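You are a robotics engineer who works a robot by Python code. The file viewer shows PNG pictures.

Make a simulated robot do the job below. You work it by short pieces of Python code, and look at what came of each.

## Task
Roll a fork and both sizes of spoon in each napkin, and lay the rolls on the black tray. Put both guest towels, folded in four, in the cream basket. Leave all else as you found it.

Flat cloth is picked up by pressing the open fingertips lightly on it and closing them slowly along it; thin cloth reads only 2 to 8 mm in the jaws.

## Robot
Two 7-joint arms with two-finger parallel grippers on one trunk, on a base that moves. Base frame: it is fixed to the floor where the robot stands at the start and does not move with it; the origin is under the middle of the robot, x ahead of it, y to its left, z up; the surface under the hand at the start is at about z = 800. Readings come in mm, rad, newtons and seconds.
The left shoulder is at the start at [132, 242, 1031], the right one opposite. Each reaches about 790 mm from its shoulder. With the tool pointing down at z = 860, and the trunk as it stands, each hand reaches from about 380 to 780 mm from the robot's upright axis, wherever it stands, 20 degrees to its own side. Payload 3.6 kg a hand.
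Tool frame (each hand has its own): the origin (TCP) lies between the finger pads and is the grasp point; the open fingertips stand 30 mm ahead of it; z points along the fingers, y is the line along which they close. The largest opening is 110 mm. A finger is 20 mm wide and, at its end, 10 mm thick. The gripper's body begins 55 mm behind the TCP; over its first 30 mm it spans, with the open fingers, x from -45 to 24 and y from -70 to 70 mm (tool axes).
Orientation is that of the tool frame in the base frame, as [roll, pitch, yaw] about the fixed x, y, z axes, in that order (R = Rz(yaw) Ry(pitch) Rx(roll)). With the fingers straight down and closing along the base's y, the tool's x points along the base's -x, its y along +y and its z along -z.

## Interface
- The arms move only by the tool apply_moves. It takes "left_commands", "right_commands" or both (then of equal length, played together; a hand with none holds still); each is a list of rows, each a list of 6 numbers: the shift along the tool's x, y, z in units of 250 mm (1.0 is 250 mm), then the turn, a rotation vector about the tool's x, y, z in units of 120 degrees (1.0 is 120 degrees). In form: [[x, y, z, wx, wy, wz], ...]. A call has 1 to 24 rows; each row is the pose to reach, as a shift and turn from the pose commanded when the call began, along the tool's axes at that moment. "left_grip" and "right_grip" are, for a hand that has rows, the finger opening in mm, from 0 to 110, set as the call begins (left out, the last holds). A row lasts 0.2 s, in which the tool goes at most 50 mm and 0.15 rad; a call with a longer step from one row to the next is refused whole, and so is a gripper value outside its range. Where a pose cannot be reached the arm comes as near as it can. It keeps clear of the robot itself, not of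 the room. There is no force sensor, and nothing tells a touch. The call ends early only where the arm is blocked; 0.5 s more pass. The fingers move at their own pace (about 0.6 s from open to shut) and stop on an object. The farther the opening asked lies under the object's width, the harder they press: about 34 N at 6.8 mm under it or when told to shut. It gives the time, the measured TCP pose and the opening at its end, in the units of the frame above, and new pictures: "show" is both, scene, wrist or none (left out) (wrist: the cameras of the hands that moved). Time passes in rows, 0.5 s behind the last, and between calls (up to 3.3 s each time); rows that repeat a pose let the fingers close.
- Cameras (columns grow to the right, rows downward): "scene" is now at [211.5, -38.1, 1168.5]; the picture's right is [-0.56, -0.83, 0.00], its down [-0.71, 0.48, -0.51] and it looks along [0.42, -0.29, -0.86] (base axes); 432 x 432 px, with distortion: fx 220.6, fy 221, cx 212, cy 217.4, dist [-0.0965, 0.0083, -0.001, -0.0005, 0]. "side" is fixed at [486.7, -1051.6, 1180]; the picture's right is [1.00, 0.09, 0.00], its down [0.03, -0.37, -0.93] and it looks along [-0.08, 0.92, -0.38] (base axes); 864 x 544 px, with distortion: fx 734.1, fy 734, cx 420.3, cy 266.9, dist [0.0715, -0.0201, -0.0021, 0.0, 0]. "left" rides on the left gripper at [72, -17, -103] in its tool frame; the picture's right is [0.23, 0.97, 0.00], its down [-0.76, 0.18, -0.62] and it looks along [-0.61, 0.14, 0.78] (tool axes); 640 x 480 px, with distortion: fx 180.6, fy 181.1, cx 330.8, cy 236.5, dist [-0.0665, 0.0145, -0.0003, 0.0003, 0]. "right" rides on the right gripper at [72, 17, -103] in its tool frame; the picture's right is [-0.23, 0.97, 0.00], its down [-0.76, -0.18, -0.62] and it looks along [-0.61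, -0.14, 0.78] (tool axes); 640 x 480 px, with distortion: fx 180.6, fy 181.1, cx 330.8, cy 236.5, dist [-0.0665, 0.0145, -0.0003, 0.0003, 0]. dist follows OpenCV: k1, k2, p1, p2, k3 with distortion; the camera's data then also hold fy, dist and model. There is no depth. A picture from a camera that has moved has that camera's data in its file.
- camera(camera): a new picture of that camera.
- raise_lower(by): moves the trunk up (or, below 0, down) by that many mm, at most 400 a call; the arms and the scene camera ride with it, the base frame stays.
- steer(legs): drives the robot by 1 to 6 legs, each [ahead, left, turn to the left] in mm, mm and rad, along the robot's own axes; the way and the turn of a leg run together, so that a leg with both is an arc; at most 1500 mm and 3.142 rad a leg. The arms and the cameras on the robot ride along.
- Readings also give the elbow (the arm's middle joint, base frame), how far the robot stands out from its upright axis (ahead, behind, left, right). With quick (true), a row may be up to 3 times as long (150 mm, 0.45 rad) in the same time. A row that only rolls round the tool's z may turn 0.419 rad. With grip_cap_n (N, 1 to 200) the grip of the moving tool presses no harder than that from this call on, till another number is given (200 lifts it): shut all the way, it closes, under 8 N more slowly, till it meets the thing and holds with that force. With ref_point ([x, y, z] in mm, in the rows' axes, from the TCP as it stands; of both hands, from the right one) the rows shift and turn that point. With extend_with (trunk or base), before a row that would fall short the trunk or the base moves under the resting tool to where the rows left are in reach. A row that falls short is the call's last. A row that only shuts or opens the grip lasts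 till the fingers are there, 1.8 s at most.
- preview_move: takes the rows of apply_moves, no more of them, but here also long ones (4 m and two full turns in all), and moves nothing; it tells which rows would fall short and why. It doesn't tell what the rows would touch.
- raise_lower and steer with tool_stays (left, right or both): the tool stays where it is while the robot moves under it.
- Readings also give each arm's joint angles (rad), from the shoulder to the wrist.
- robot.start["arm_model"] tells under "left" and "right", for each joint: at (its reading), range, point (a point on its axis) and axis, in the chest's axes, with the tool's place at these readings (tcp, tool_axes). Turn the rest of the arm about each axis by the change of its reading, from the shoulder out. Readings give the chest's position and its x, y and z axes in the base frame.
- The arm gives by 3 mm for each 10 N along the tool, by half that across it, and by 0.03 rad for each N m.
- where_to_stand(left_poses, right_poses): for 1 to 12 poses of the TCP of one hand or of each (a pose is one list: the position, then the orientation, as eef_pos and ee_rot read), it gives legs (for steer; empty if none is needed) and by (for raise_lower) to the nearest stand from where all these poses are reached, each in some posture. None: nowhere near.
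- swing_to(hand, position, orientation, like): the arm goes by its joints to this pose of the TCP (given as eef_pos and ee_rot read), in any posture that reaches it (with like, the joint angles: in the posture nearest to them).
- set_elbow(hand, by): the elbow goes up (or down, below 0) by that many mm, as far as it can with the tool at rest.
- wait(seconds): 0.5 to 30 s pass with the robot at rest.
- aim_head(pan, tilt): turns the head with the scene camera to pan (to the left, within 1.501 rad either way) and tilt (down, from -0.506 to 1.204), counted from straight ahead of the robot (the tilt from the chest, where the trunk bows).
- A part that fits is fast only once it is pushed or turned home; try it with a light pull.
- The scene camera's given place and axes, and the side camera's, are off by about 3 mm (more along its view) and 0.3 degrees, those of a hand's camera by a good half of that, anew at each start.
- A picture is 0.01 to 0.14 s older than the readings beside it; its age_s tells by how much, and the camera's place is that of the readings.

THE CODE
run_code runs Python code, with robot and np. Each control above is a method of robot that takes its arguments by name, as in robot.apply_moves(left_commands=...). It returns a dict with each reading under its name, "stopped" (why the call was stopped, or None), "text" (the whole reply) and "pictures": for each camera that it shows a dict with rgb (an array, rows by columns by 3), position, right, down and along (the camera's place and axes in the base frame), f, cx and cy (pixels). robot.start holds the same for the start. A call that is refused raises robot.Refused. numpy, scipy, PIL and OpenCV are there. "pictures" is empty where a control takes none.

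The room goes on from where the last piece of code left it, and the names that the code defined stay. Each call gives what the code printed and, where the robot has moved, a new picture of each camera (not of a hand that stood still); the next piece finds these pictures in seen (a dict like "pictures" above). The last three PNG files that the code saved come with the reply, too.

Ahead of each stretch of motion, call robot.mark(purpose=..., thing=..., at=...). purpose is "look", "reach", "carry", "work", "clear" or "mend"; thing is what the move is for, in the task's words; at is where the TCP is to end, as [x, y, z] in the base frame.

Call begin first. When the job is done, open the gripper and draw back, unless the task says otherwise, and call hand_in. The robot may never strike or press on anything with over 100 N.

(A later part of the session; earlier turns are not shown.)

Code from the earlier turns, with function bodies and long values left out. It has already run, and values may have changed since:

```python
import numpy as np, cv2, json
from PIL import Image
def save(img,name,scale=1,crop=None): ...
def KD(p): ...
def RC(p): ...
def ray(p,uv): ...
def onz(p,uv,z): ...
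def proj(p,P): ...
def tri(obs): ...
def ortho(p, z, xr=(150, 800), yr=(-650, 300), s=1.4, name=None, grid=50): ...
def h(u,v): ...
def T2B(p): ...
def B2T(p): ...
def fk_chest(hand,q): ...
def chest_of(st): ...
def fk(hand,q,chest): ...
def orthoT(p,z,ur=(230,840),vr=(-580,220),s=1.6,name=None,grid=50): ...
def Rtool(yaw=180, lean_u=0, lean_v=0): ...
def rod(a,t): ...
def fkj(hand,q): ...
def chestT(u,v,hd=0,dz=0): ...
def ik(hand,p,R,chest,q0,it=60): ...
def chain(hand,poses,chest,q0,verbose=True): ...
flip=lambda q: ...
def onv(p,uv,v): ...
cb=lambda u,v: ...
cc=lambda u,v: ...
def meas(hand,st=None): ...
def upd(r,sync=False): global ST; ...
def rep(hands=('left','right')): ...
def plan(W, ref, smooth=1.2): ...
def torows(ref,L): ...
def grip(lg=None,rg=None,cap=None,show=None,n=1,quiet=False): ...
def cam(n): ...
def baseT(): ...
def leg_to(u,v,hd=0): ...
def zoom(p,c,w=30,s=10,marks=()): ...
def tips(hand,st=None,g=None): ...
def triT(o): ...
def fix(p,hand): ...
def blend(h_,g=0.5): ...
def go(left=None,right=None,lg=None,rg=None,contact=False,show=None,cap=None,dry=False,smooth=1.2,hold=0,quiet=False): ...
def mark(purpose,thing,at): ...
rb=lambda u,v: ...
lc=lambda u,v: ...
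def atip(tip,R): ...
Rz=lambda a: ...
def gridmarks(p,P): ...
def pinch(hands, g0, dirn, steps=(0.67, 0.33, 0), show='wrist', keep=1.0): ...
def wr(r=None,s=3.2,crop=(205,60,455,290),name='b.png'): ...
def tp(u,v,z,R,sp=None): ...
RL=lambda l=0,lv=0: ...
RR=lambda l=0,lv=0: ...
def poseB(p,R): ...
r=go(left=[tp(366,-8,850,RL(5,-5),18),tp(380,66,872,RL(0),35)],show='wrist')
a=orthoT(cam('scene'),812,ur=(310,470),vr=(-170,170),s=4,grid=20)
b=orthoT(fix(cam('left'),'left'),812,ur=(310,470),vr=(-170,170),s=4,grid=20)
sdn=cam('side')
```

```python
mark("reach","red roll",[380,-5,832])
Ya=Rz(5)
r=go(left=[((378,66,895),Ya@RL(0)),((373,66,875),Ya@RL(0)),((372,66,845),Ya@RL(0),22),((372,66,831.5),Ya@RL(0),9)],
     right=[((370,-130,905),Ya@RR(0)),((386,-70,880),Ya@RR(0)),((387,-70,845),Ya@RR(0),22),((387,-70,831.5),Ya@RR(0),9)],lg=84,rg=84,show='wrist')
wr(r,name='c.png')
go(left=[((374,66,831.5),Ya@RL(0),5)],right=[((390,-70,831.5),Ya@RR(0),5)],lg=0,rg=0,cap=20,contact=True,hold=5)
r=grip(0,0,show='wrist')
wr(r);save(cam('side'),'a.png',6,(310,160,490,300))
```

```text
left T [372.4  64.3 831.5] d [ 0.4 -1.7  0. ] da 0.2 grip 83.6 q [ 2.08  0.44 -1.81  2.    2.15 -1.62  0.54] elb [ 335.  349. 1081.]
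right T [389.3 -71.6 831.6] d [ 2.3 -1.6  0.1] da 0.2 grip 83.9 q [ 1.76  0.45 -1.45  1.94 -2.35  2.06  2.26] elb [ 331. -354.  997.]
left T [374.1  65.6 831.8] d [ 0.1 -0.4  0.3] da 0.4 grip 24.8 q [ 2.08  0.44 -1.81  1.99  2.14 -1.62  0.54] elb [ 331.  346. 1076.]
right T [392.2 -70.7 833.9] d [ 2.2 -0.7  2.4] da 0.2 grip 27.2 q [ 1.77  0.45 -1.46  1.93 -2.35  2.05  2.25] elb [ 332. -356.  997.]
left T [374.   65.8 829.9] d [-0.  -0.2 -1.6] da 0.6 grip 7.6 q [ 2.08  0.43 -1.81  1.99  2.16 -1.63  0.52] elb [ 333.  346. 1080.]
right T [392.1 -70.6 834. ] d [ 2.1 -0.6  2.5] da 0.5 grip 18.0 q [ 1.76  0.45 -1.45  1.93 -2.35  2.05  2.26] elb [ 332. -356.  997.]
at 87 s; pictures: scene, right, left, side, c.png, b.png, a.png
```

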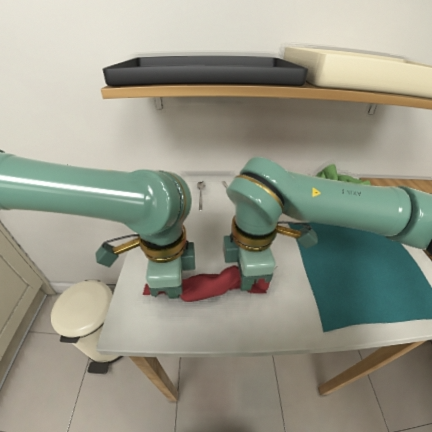

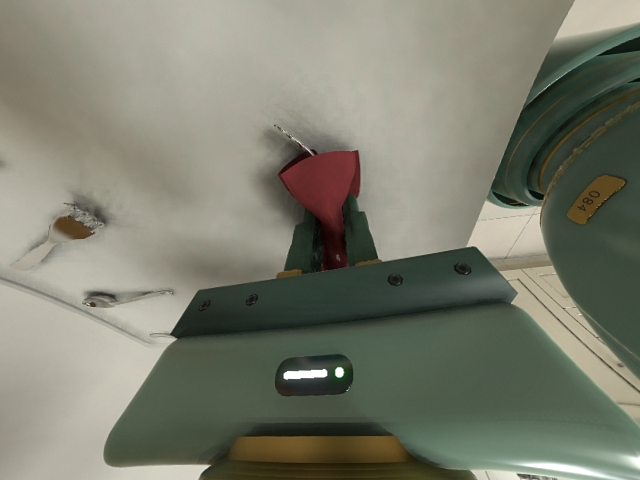

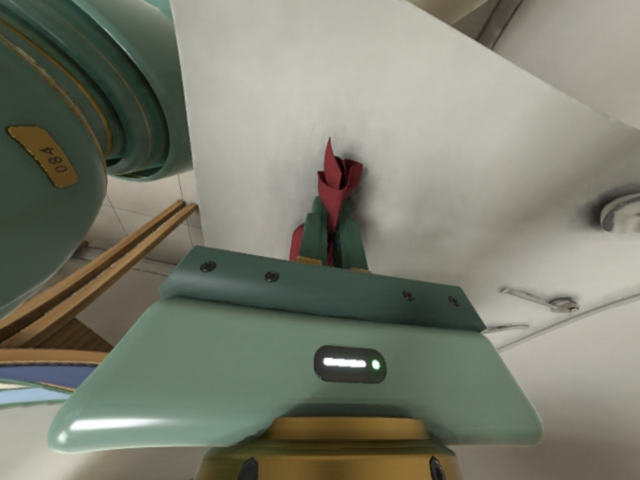

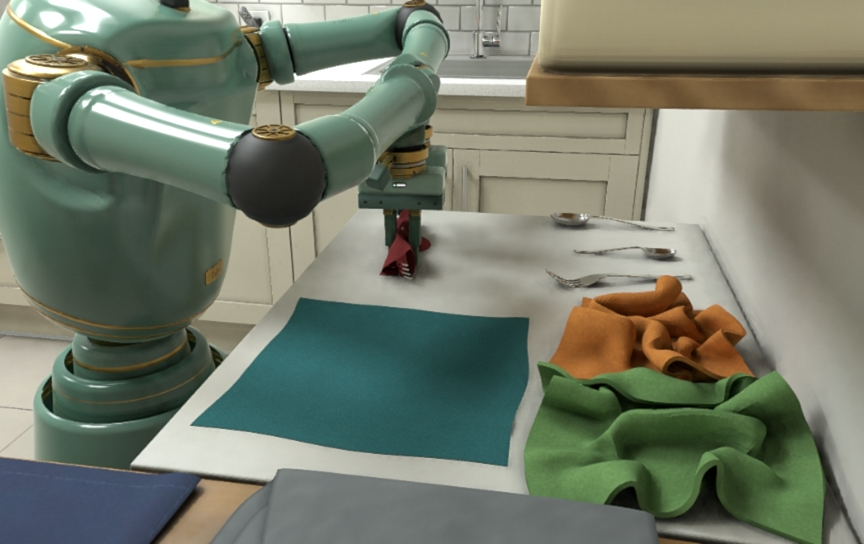

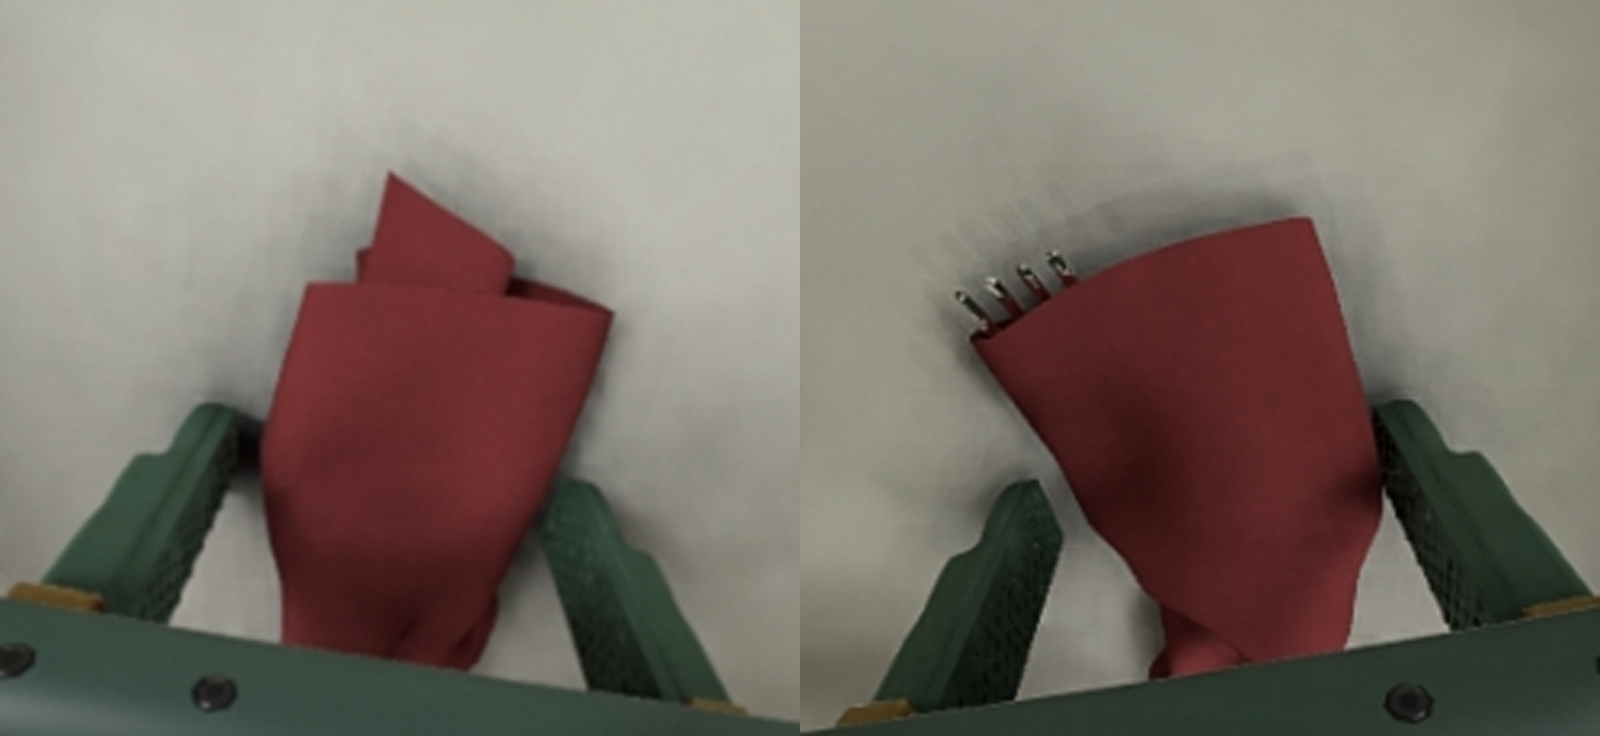

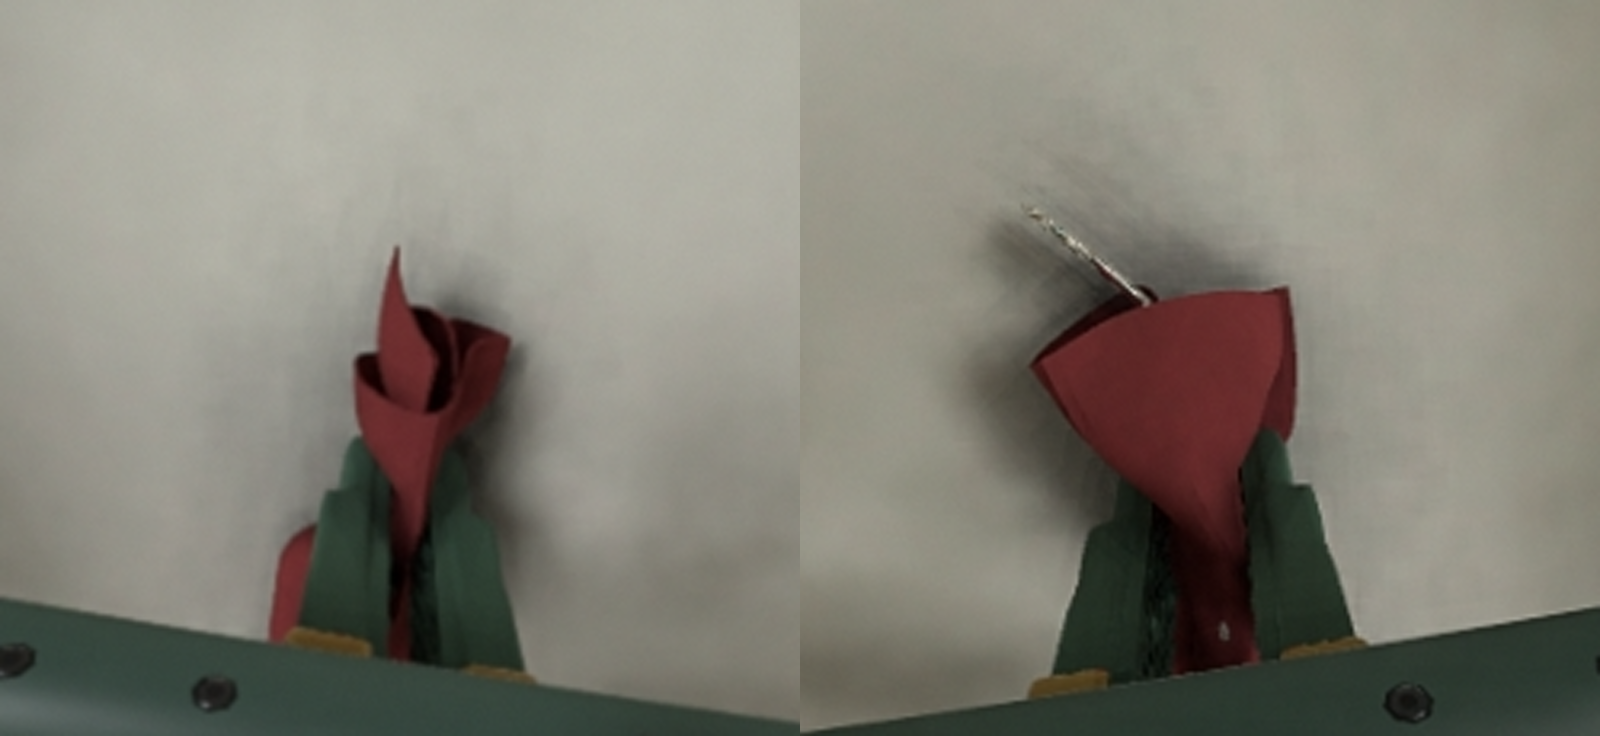

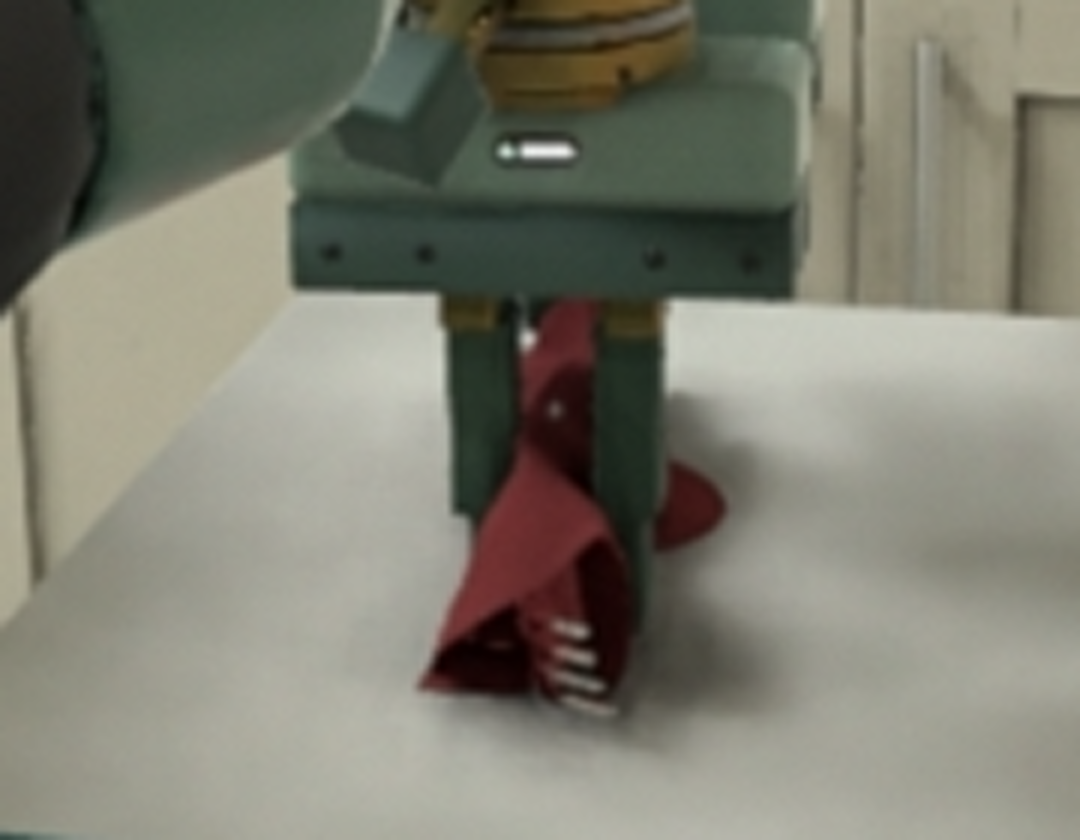

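```python
mark("carry","red roll",[400,-5,920])
r=go(left=[((378,67,860),Rz(3)@RL(0),12),((400,71,920),RL(0),22)],right=[((390,-71,862),Rz(3)@RR(0),12),((400,-73,922),RR(0),22)],show='wrist',hold=2)
wr(r,s=2.6,crop=(180,60,480,290));save(cam('side'),'a.png',6,(320,140,500,290));save(cam('scene'),'c.png',6,(115,205,315,325))
```

```text
left T [398.1  68.7 921.2] d [-1.9 -2.3  1.2] da 0.8 grip 6.5 q [ 2.24  0.45 -1.72  1.87  2.43 -1.78  0.36] elb [ 318.  349. 1128.]
right T [403.1 -71.6 921.8] d [ 3.1  1.4 -0.2] da 0.3 grip 16.5 q [ 1.94  0.43 -1.38  1.85 -2.24  2.2   2.23] elb [ 337. -346. 1054.]
at 90 s; pictures: scene, right, left, side, b.png, a.png, c.png
```

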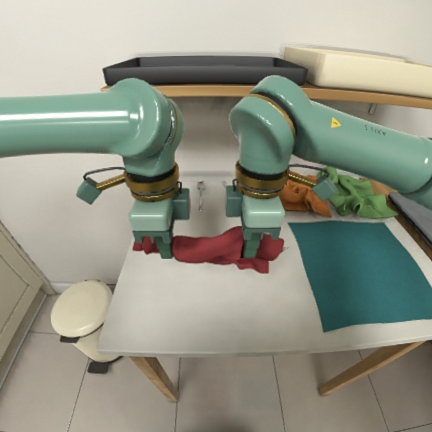

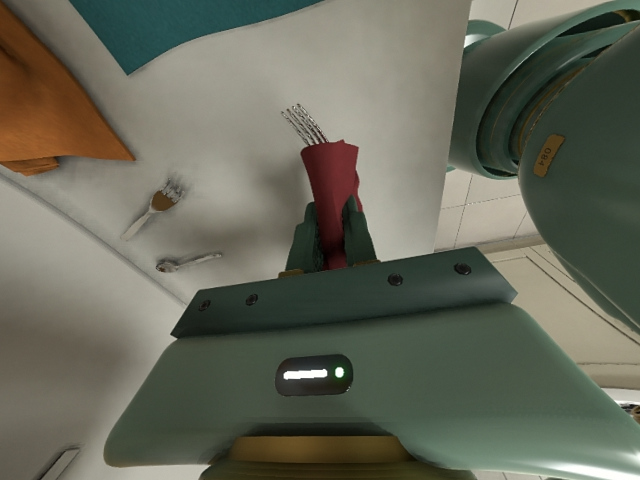

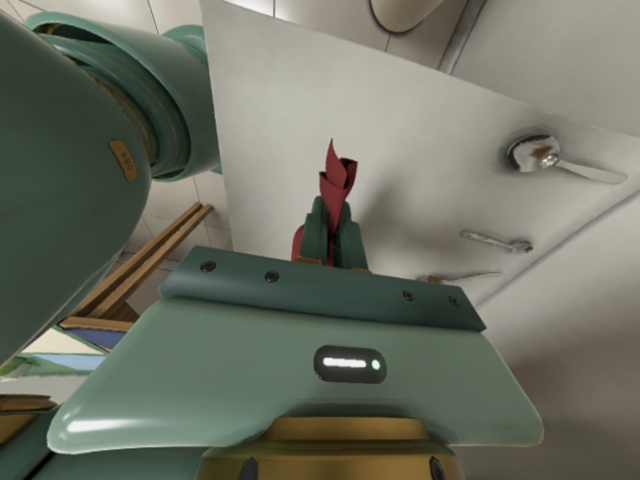

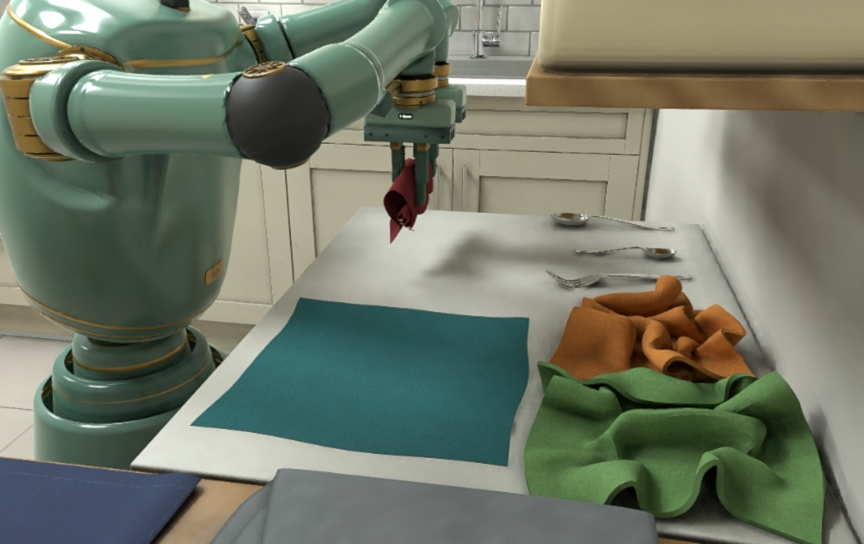

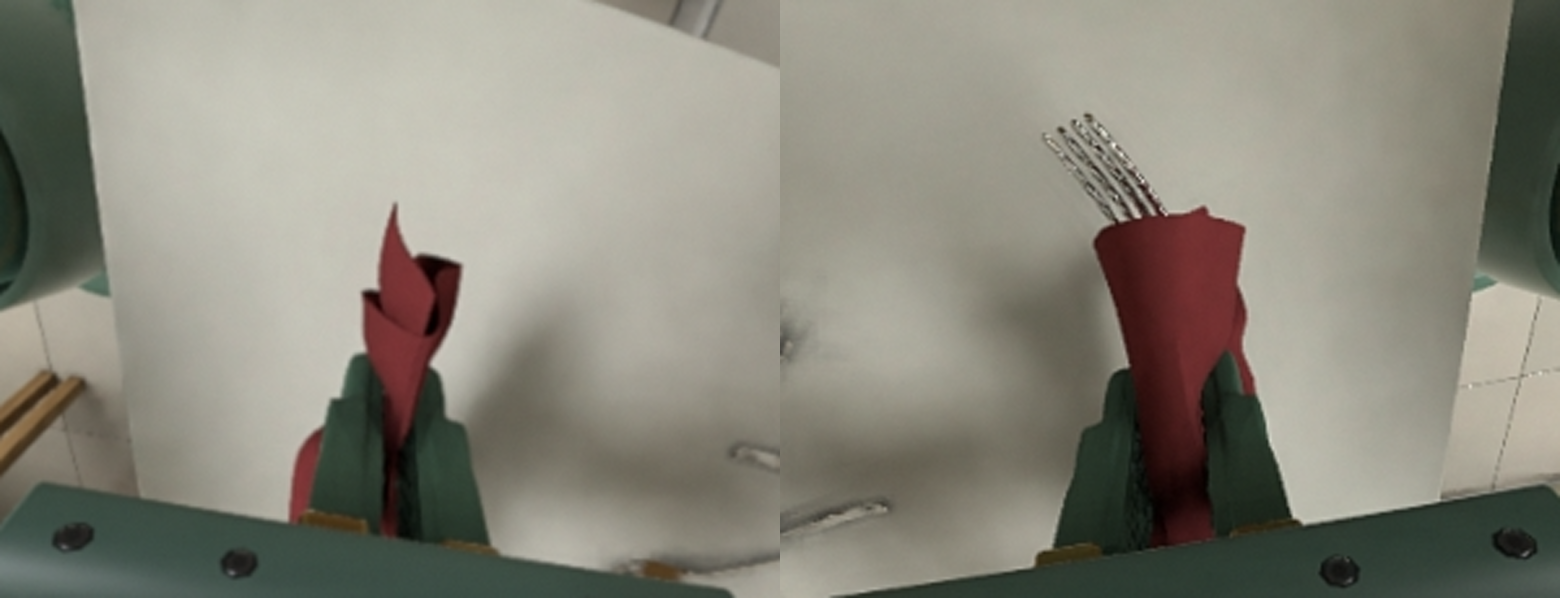

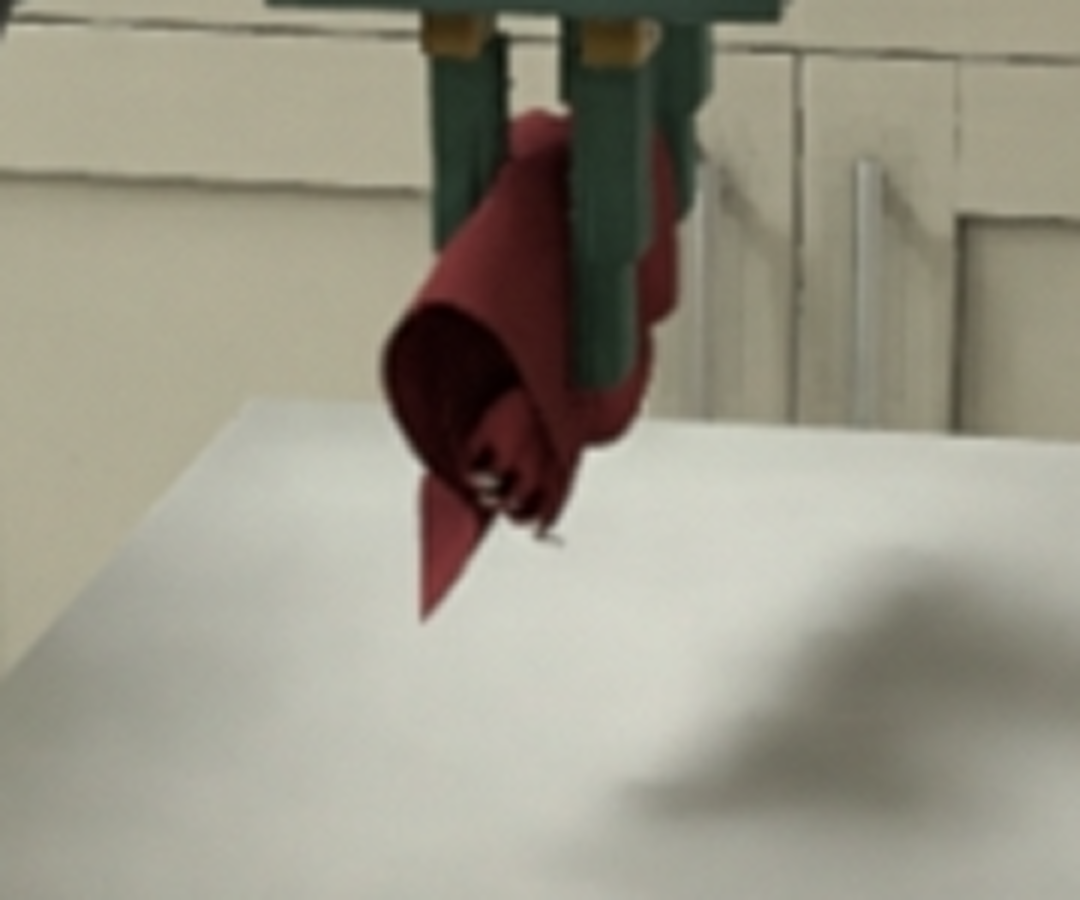

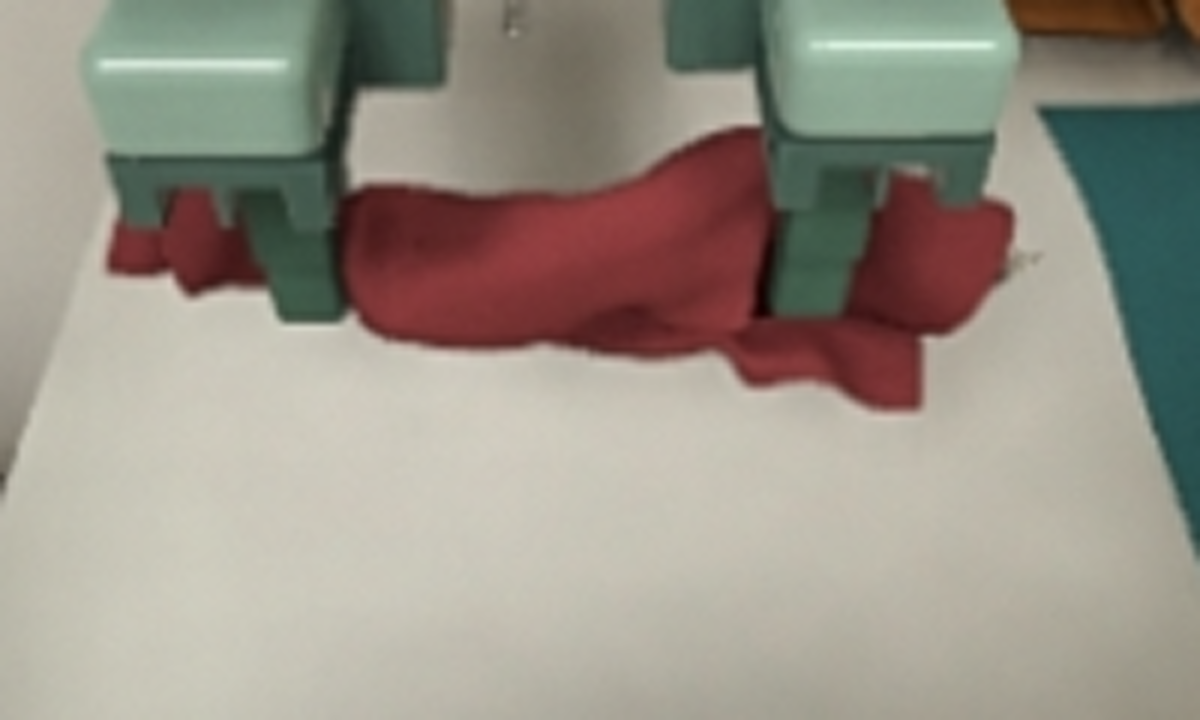

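```python
mark("mend","red roll",[395,-3,842])
r=go(left=[tp(432,72,858,RL(0),18),tp(416,73,832,RL(8),12),tp(400,73,811,RL(15),10)],right=[tp(432,-73,862,RR(0),18),tp(416,-73,836,RR(8),12),tp(400,-73,813,RR(15),10)],quiet=True)
grip(56,60,cap=200,quiet=True)
r=go(left=[tp(388,76,852,RL(10),18),tp(395,105,868,RL(0),30)],right=[tp(388,-76,856,RR(10),18),tp(400,-150,868,RR(0),30)],show='wrist')
wr(r,s=2.6,crop=(180,60,480,290));save(cam('side'),'a.png',6,(320,160,500,310));orthoT(cam('scene'),812,ur=(310,480),vr=(-190,170),s=4,grid=20,name='c.png')
```

```text
left T [396.  107.4 896.9] d [ 1.   2.4 -1.1] da 0.2 grip 56.2 q [ 2.2   0.56 -1.75  1.96  2.35 -1.76  0.34] elb [ 308.  384. 1112.]
right T [ 396.8 -148.7  896.1] d [-3.2  1.3 -1.9] da 0.2 grip 60.6 q [ 1.9   0.68 -1.4   2.   -2.24  2.16  2.15] elb [ 300. -416. 1038.]
at 95 s; pictures: scene, right, left, side, b.png, a.png, c.png
```

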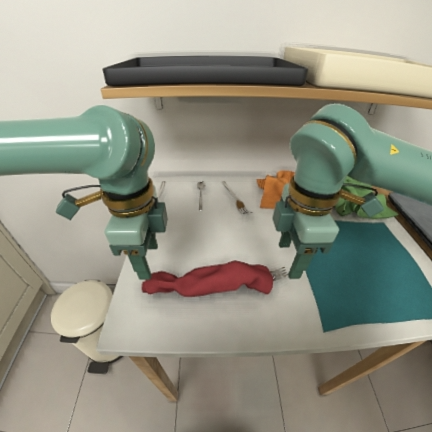

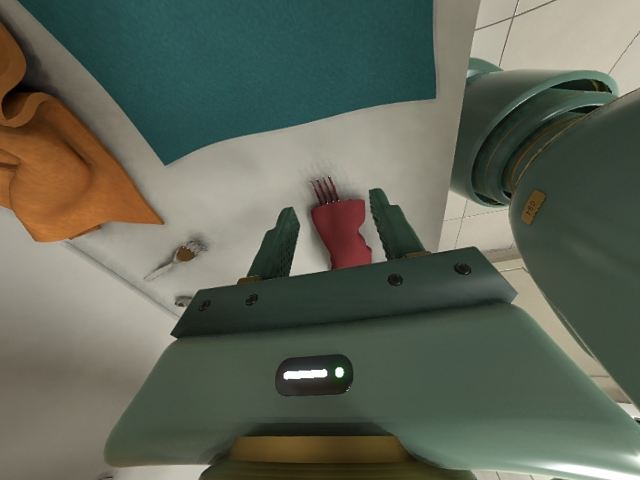

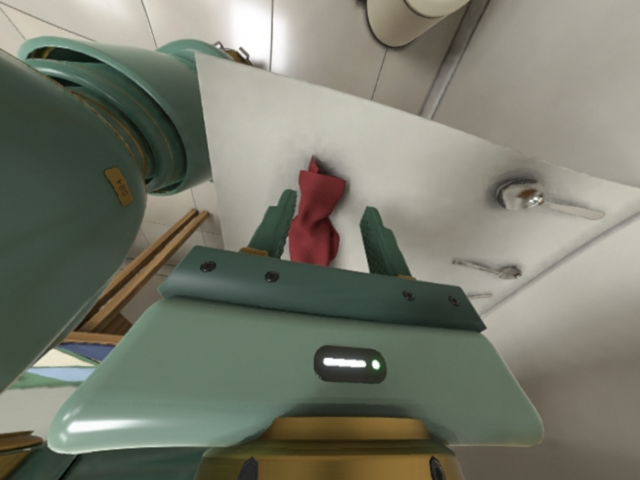

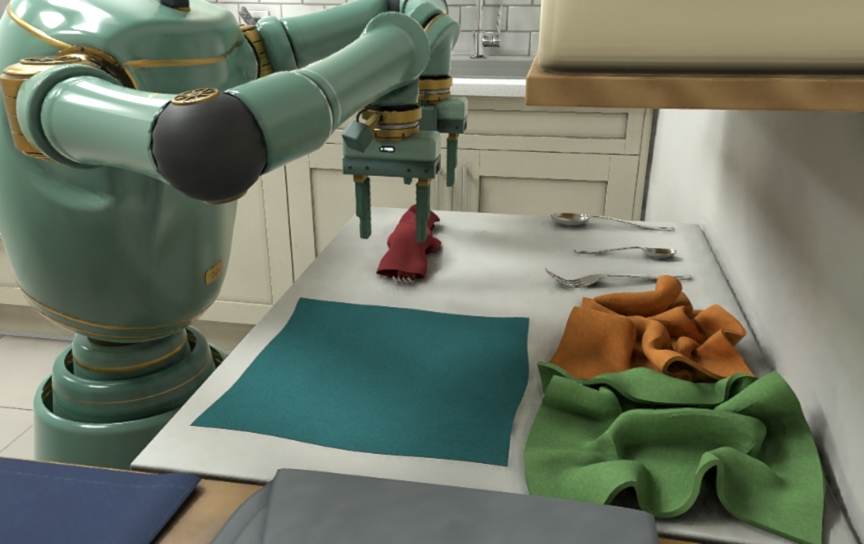

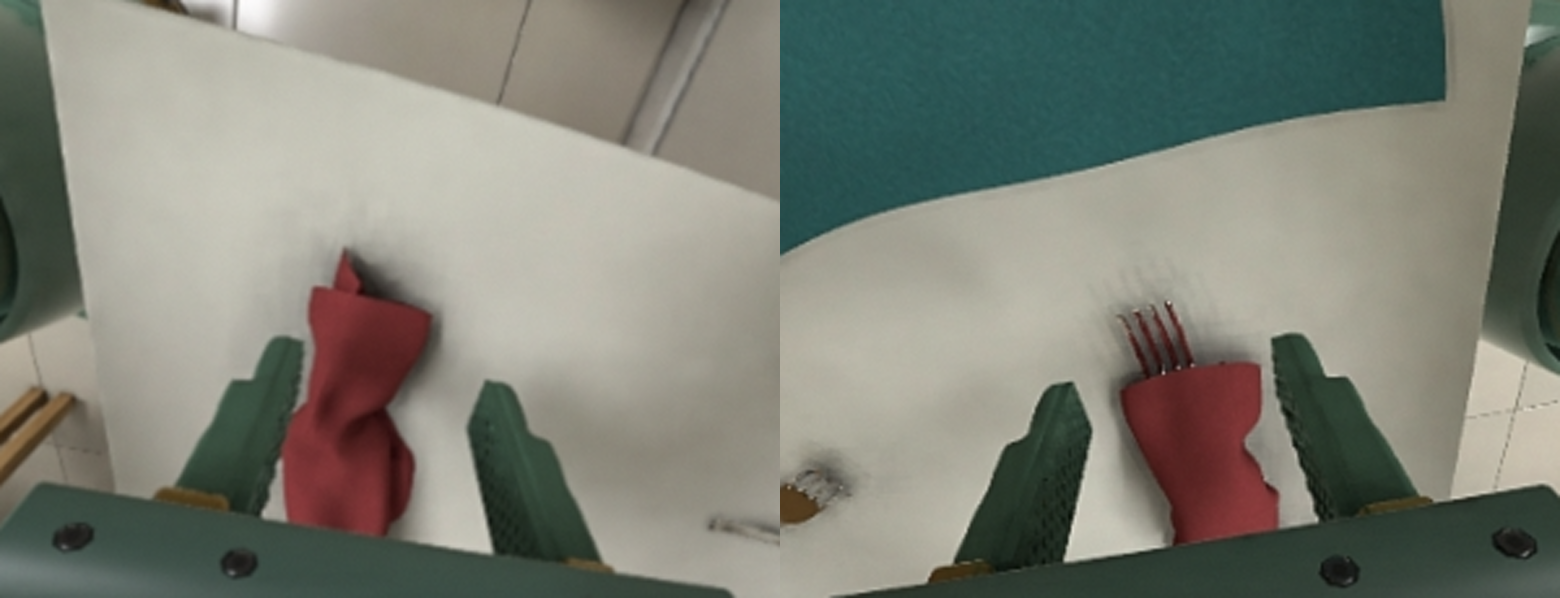

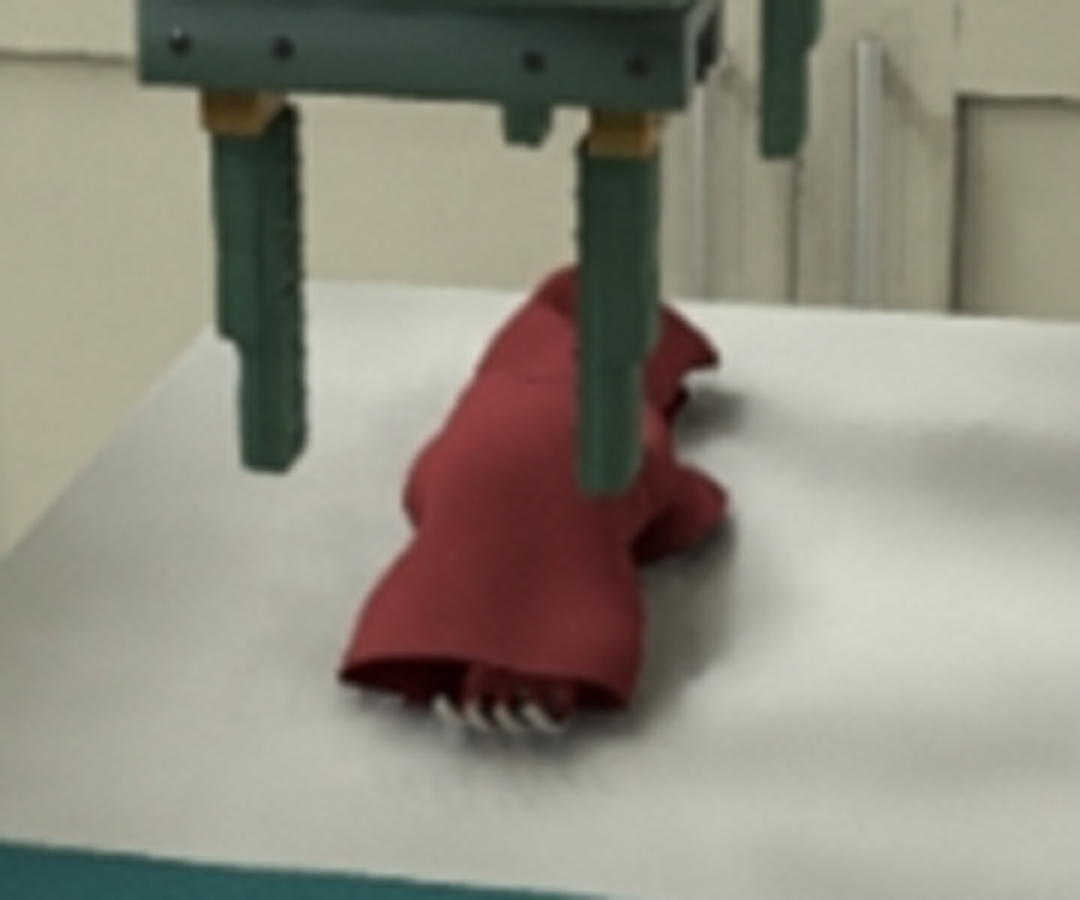

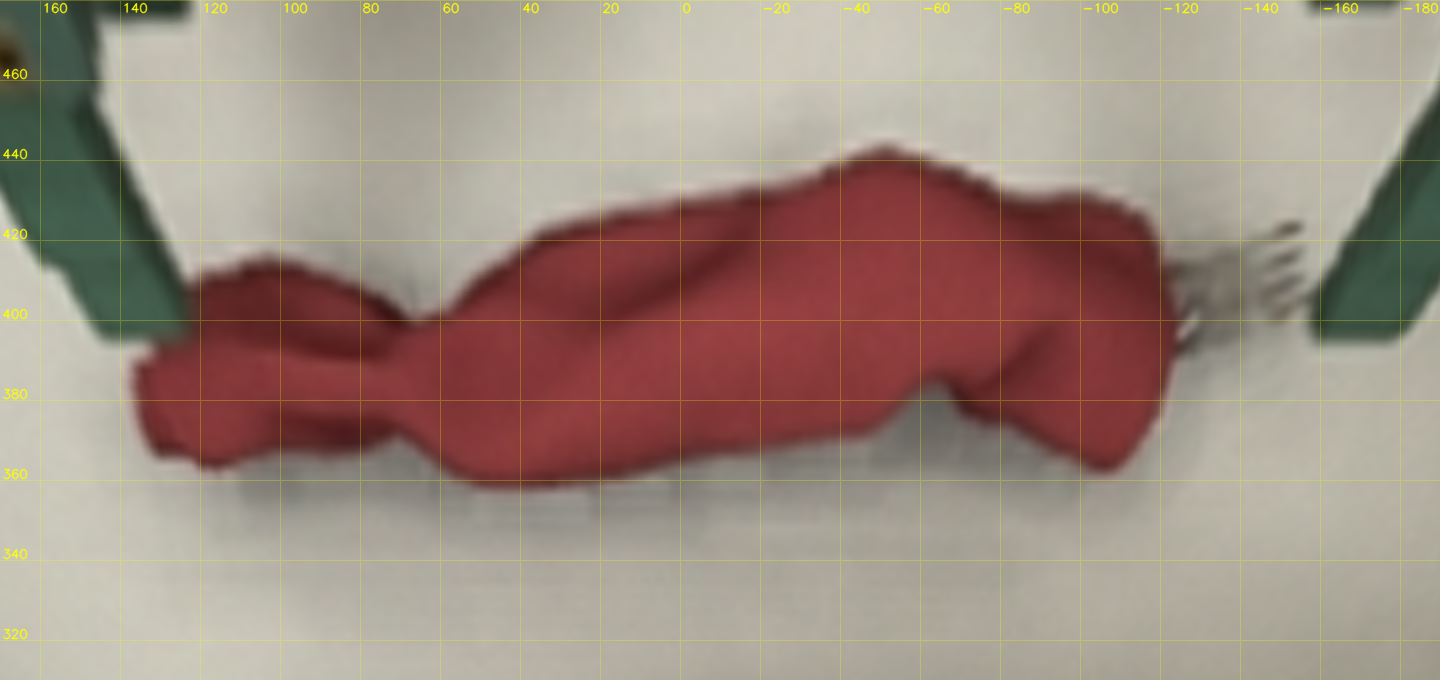

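```python
pl,pr=fix(cam('left'),'left'),fix(cam('right'),'right')
a=orthoT(pl,815,ur=(330,470),vr=(0,170),s=4.4,grid=20);b=orthoT(pr,815,ur=(330,470),vr=(-190,-20),s=4.4,grid=20)
Image.fromarray(np.hstack([a,b])).save('a.png')
sdn=cam('side');scn=cam('scene')
print(triT([(pr,(180+(1168-780)/2.6,60+302/2.6)),(sdn,(320+436/6,160+703/6))]),triT([(pr,(180+(1119-780)/2.6,60+316/2.6)),(sdn,(320+530/6,160+710/6))]))
```

```text
(array([ 397.4, -157. ,  816.8]), [0.6, 0.6]) (array([ 417.8, -156. ,  816.6]), [0.9, 0.9])
at 95 s; pictures: a.png
```

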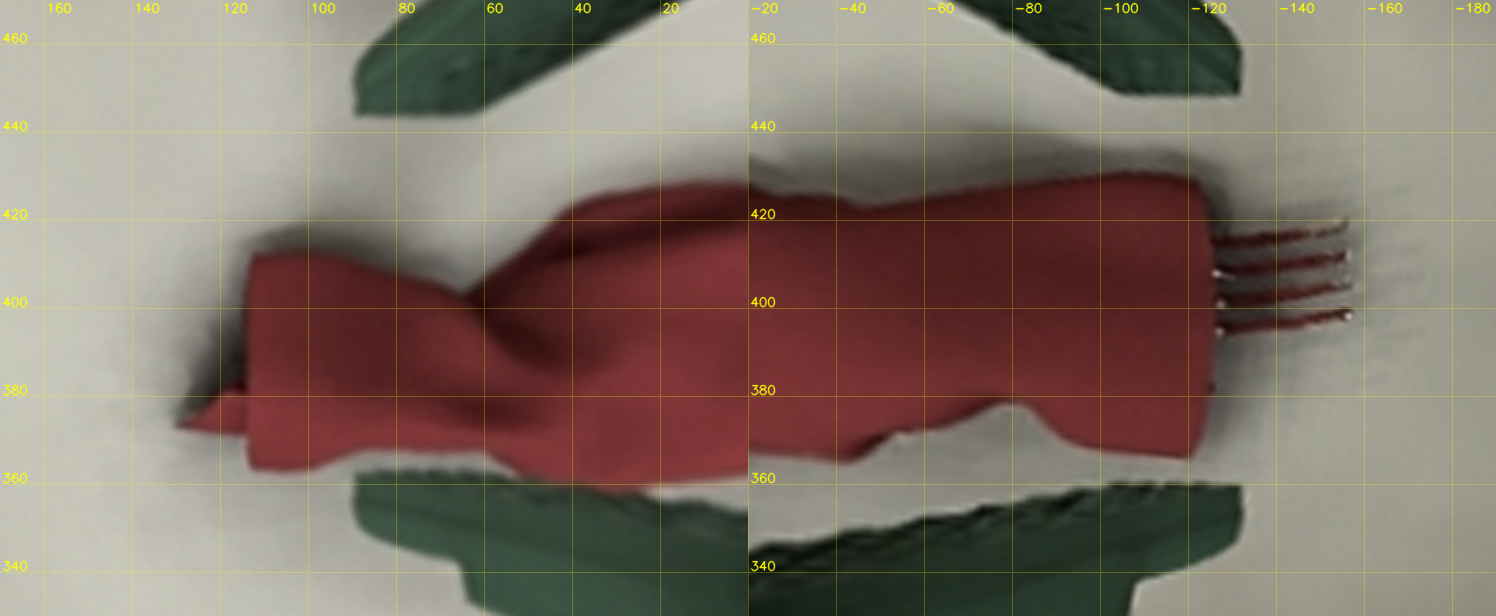

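```python
mark("mend","fork in the red roll",atip((405,-112,809),RR(0,30)))
r=go(left=[((390,106,880),RL(0)),((388,106,862),RL(0)),((388,106,846),RL(0)),((388,106,838),RL(0)),((388,106,831.5),RL(0))],
     right=[tp(406,-176,845,RR(0,20),30),tp(409,-180,812,RR(0,30),18),tp(408.5,-166,809,RR(0,30),8),tp(406,-138,809,RR(0,30),8),tp(404,-112,809,RR(0,30),8)],lg=64,rg=0,show='wrist')
wr(r,s=2.6,crop=(180,60,480,290));save(cam('side'),'a.png',6,(320,160,500,310));orthoT(cam('scene'),812,ur=(310,480),vr=(-190,170),s=4,grid=20,name='c.png')
```

```text
left T [387.7 106.9 831.5] d [-0.3  0.9  0. ] da 0.2 grip 63.8 q [ 2.06  0.56 -1.8   2.01  2.14 -1.66  0.36] elb [ 317.  381. 1070.]
right T [ 404.3 -129.1  834.9] d [ 0.3 -2.1 -0.1] da 0.3 grip 0.0 q [ 1.43  0.85 -1.1   2.03 -2.03  1.6   2.18] elb [ 246. -460.  941.]
at 99 s; pictures: scene, right, left, side, b.png, a.png, c.png
```

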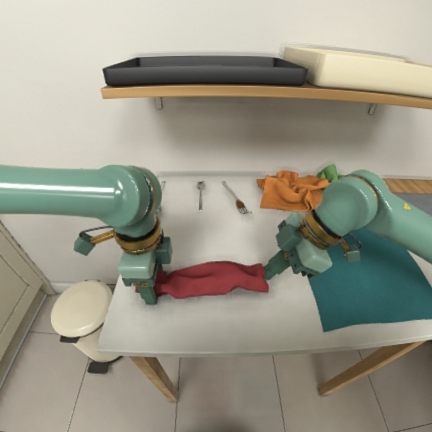

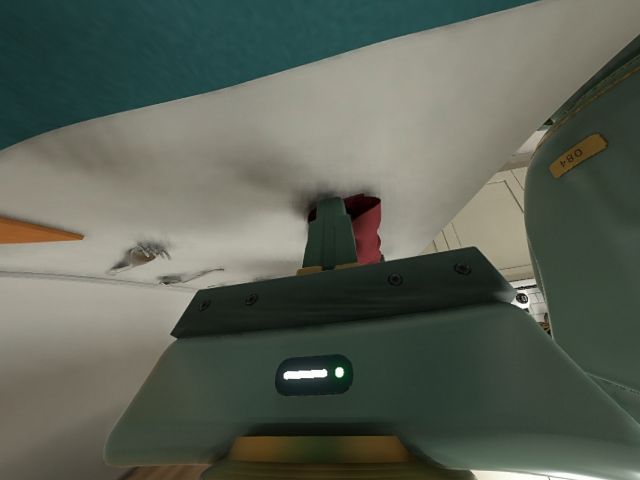

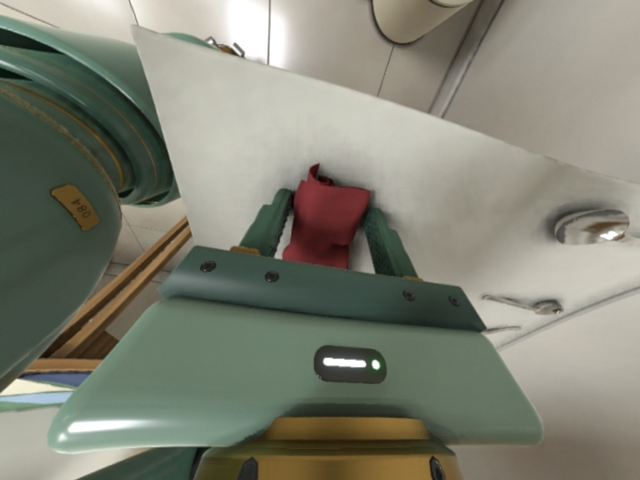

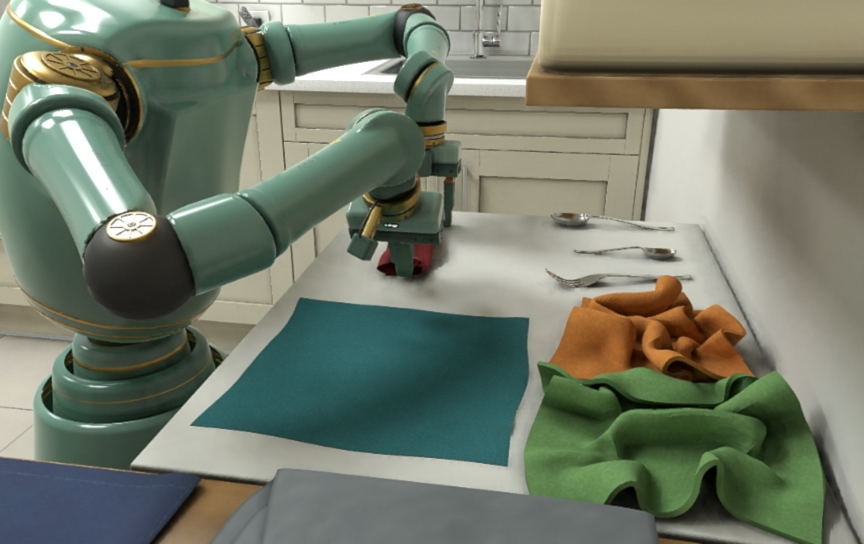

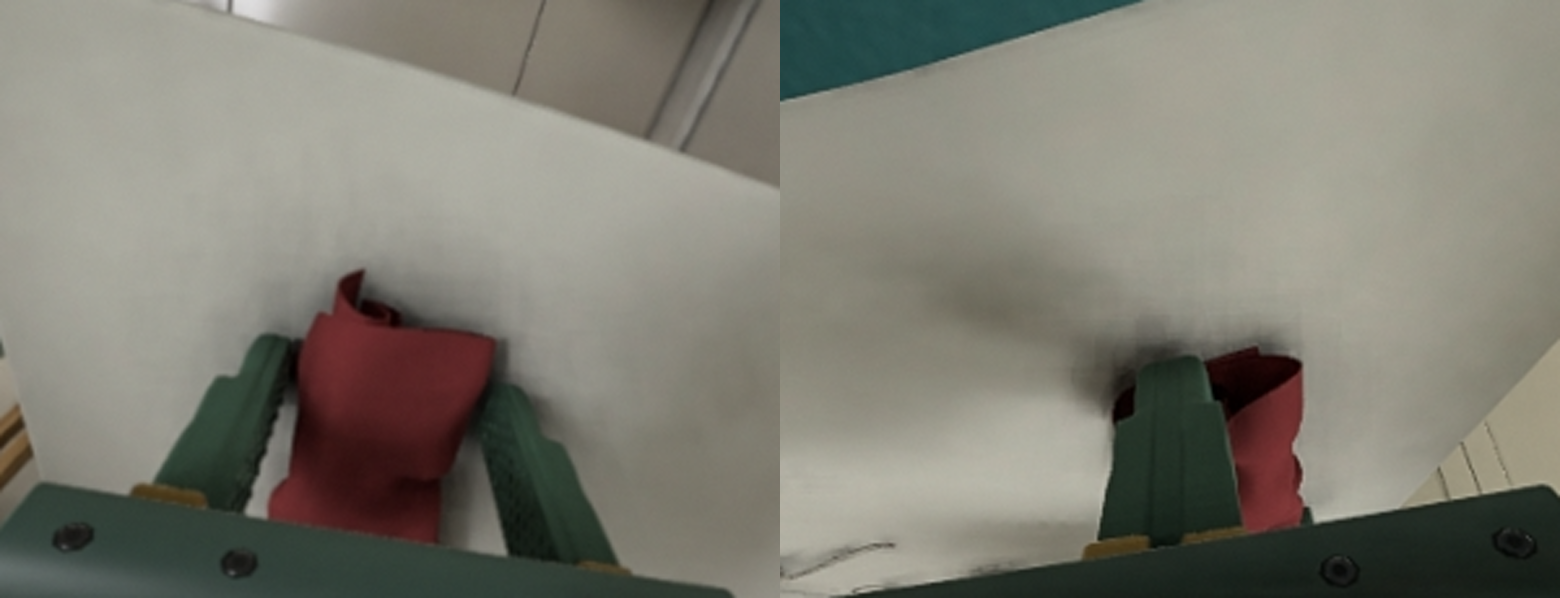

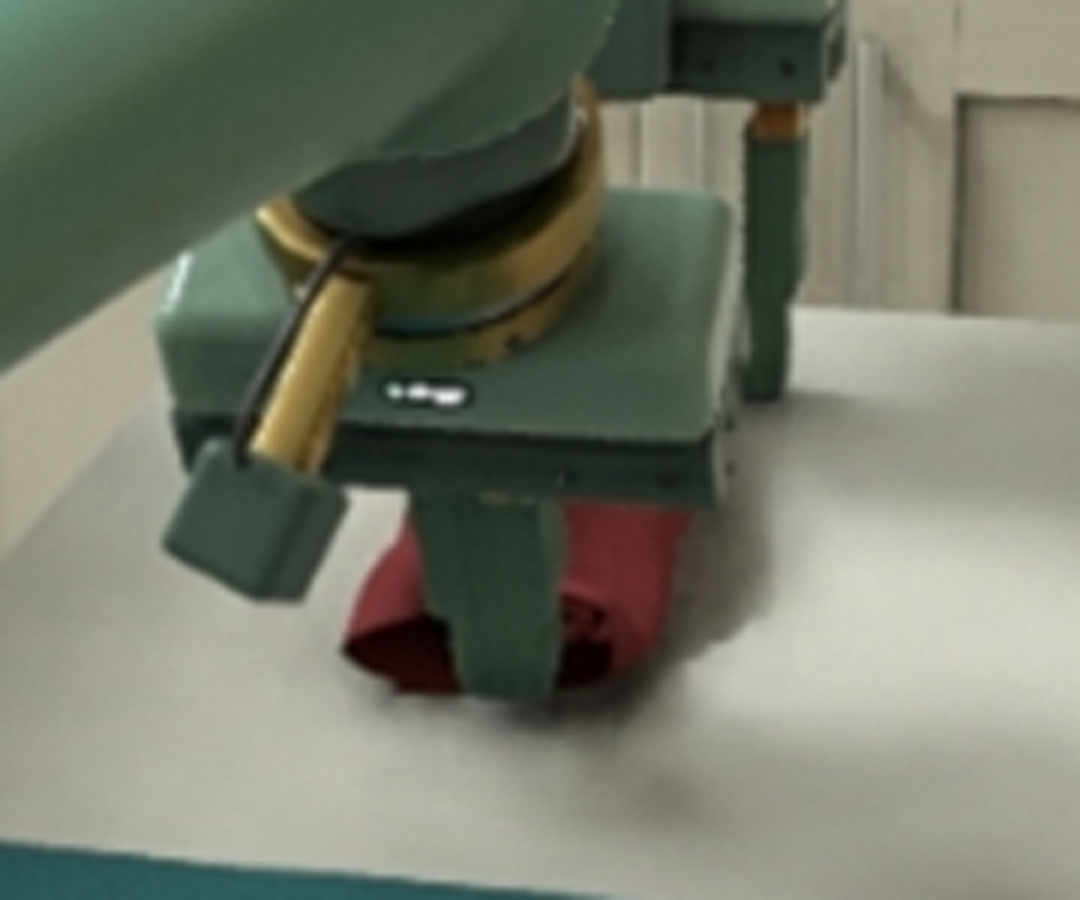

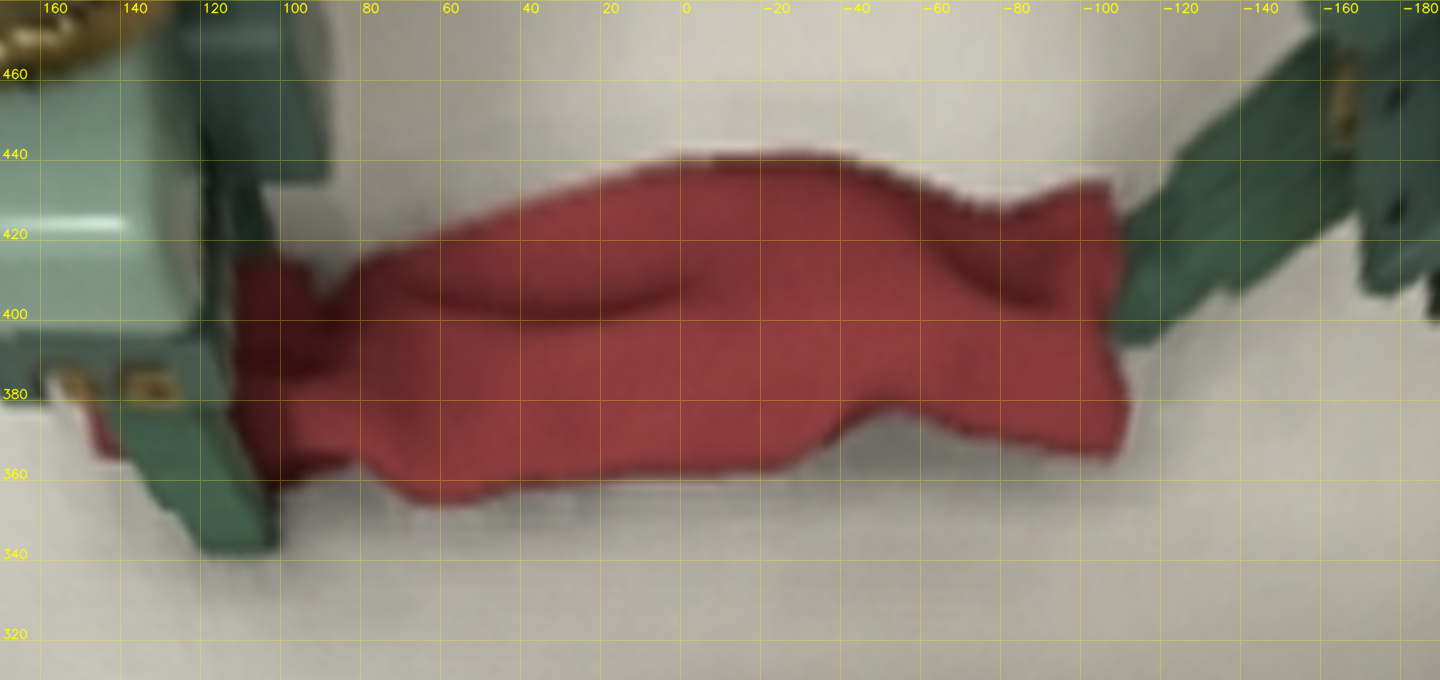

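```python
mark("reach","ends of the red roll",[398,-101,832])
go(right=[tp(403,-132,812,RR(0,26),14)],quiet=True)
r=go(left=[((387,110,833),RL(0)),((386,116,832),RL(0)),((386,117,831.5),RL(0))],right=[tp(400,-134,812,RR(0,8),14),tp(399,-112,804,RR(0,0),12),((399,-101,831.5),RR(0),8)],rg=84,show='wrist')
wr(r,s=2.6,crop=(180,60,480,290),name='c.png')
r=grip(0,0,cap=30,n=6,show='wrist')
wr(r,s=2.6,crop=(180,60,480,290));save(cam('side'),'a.png',6,(320,160,500,310))
```

```text
left T [387.1 116.4 831.8] d [ 1.1 -0.6  0.3] da 0.2 grip 63.8 q [ 2.06  0.6  -1.8   2.03  2.14 -1.66  0.35] elb [ 311.  394. 1072.]
right T [ 399.8 -101.1  831.4] d [ 0.8 -0.1 -0.1] da 0.3 grip 83.7 q [ 1.76  0.54 -1.45  1.95 -2.34  2.04  2.29] elb [ 320. -379. 1001.]
left T [385.7 117.1 830.9] d [-0.3  0.1 -0.6] da 0.2 grip 3.8 q [ 2.06  0.6  -1.8   2.03  2.15 -1.67  0.35] elb [ 313.  395. 1073.]
right T [ 399.6 -100.5  831.9] d [0.6 0.5 0.4] da 0.3 grip 25.8 q [ 1.76  0.54 -1.45  1.95 -2.34  2.04  2.28] elb [ 320. -379. 1001.]
at 105 s; pictures: scene, right, left, side, c.png, b.png, a.png
```

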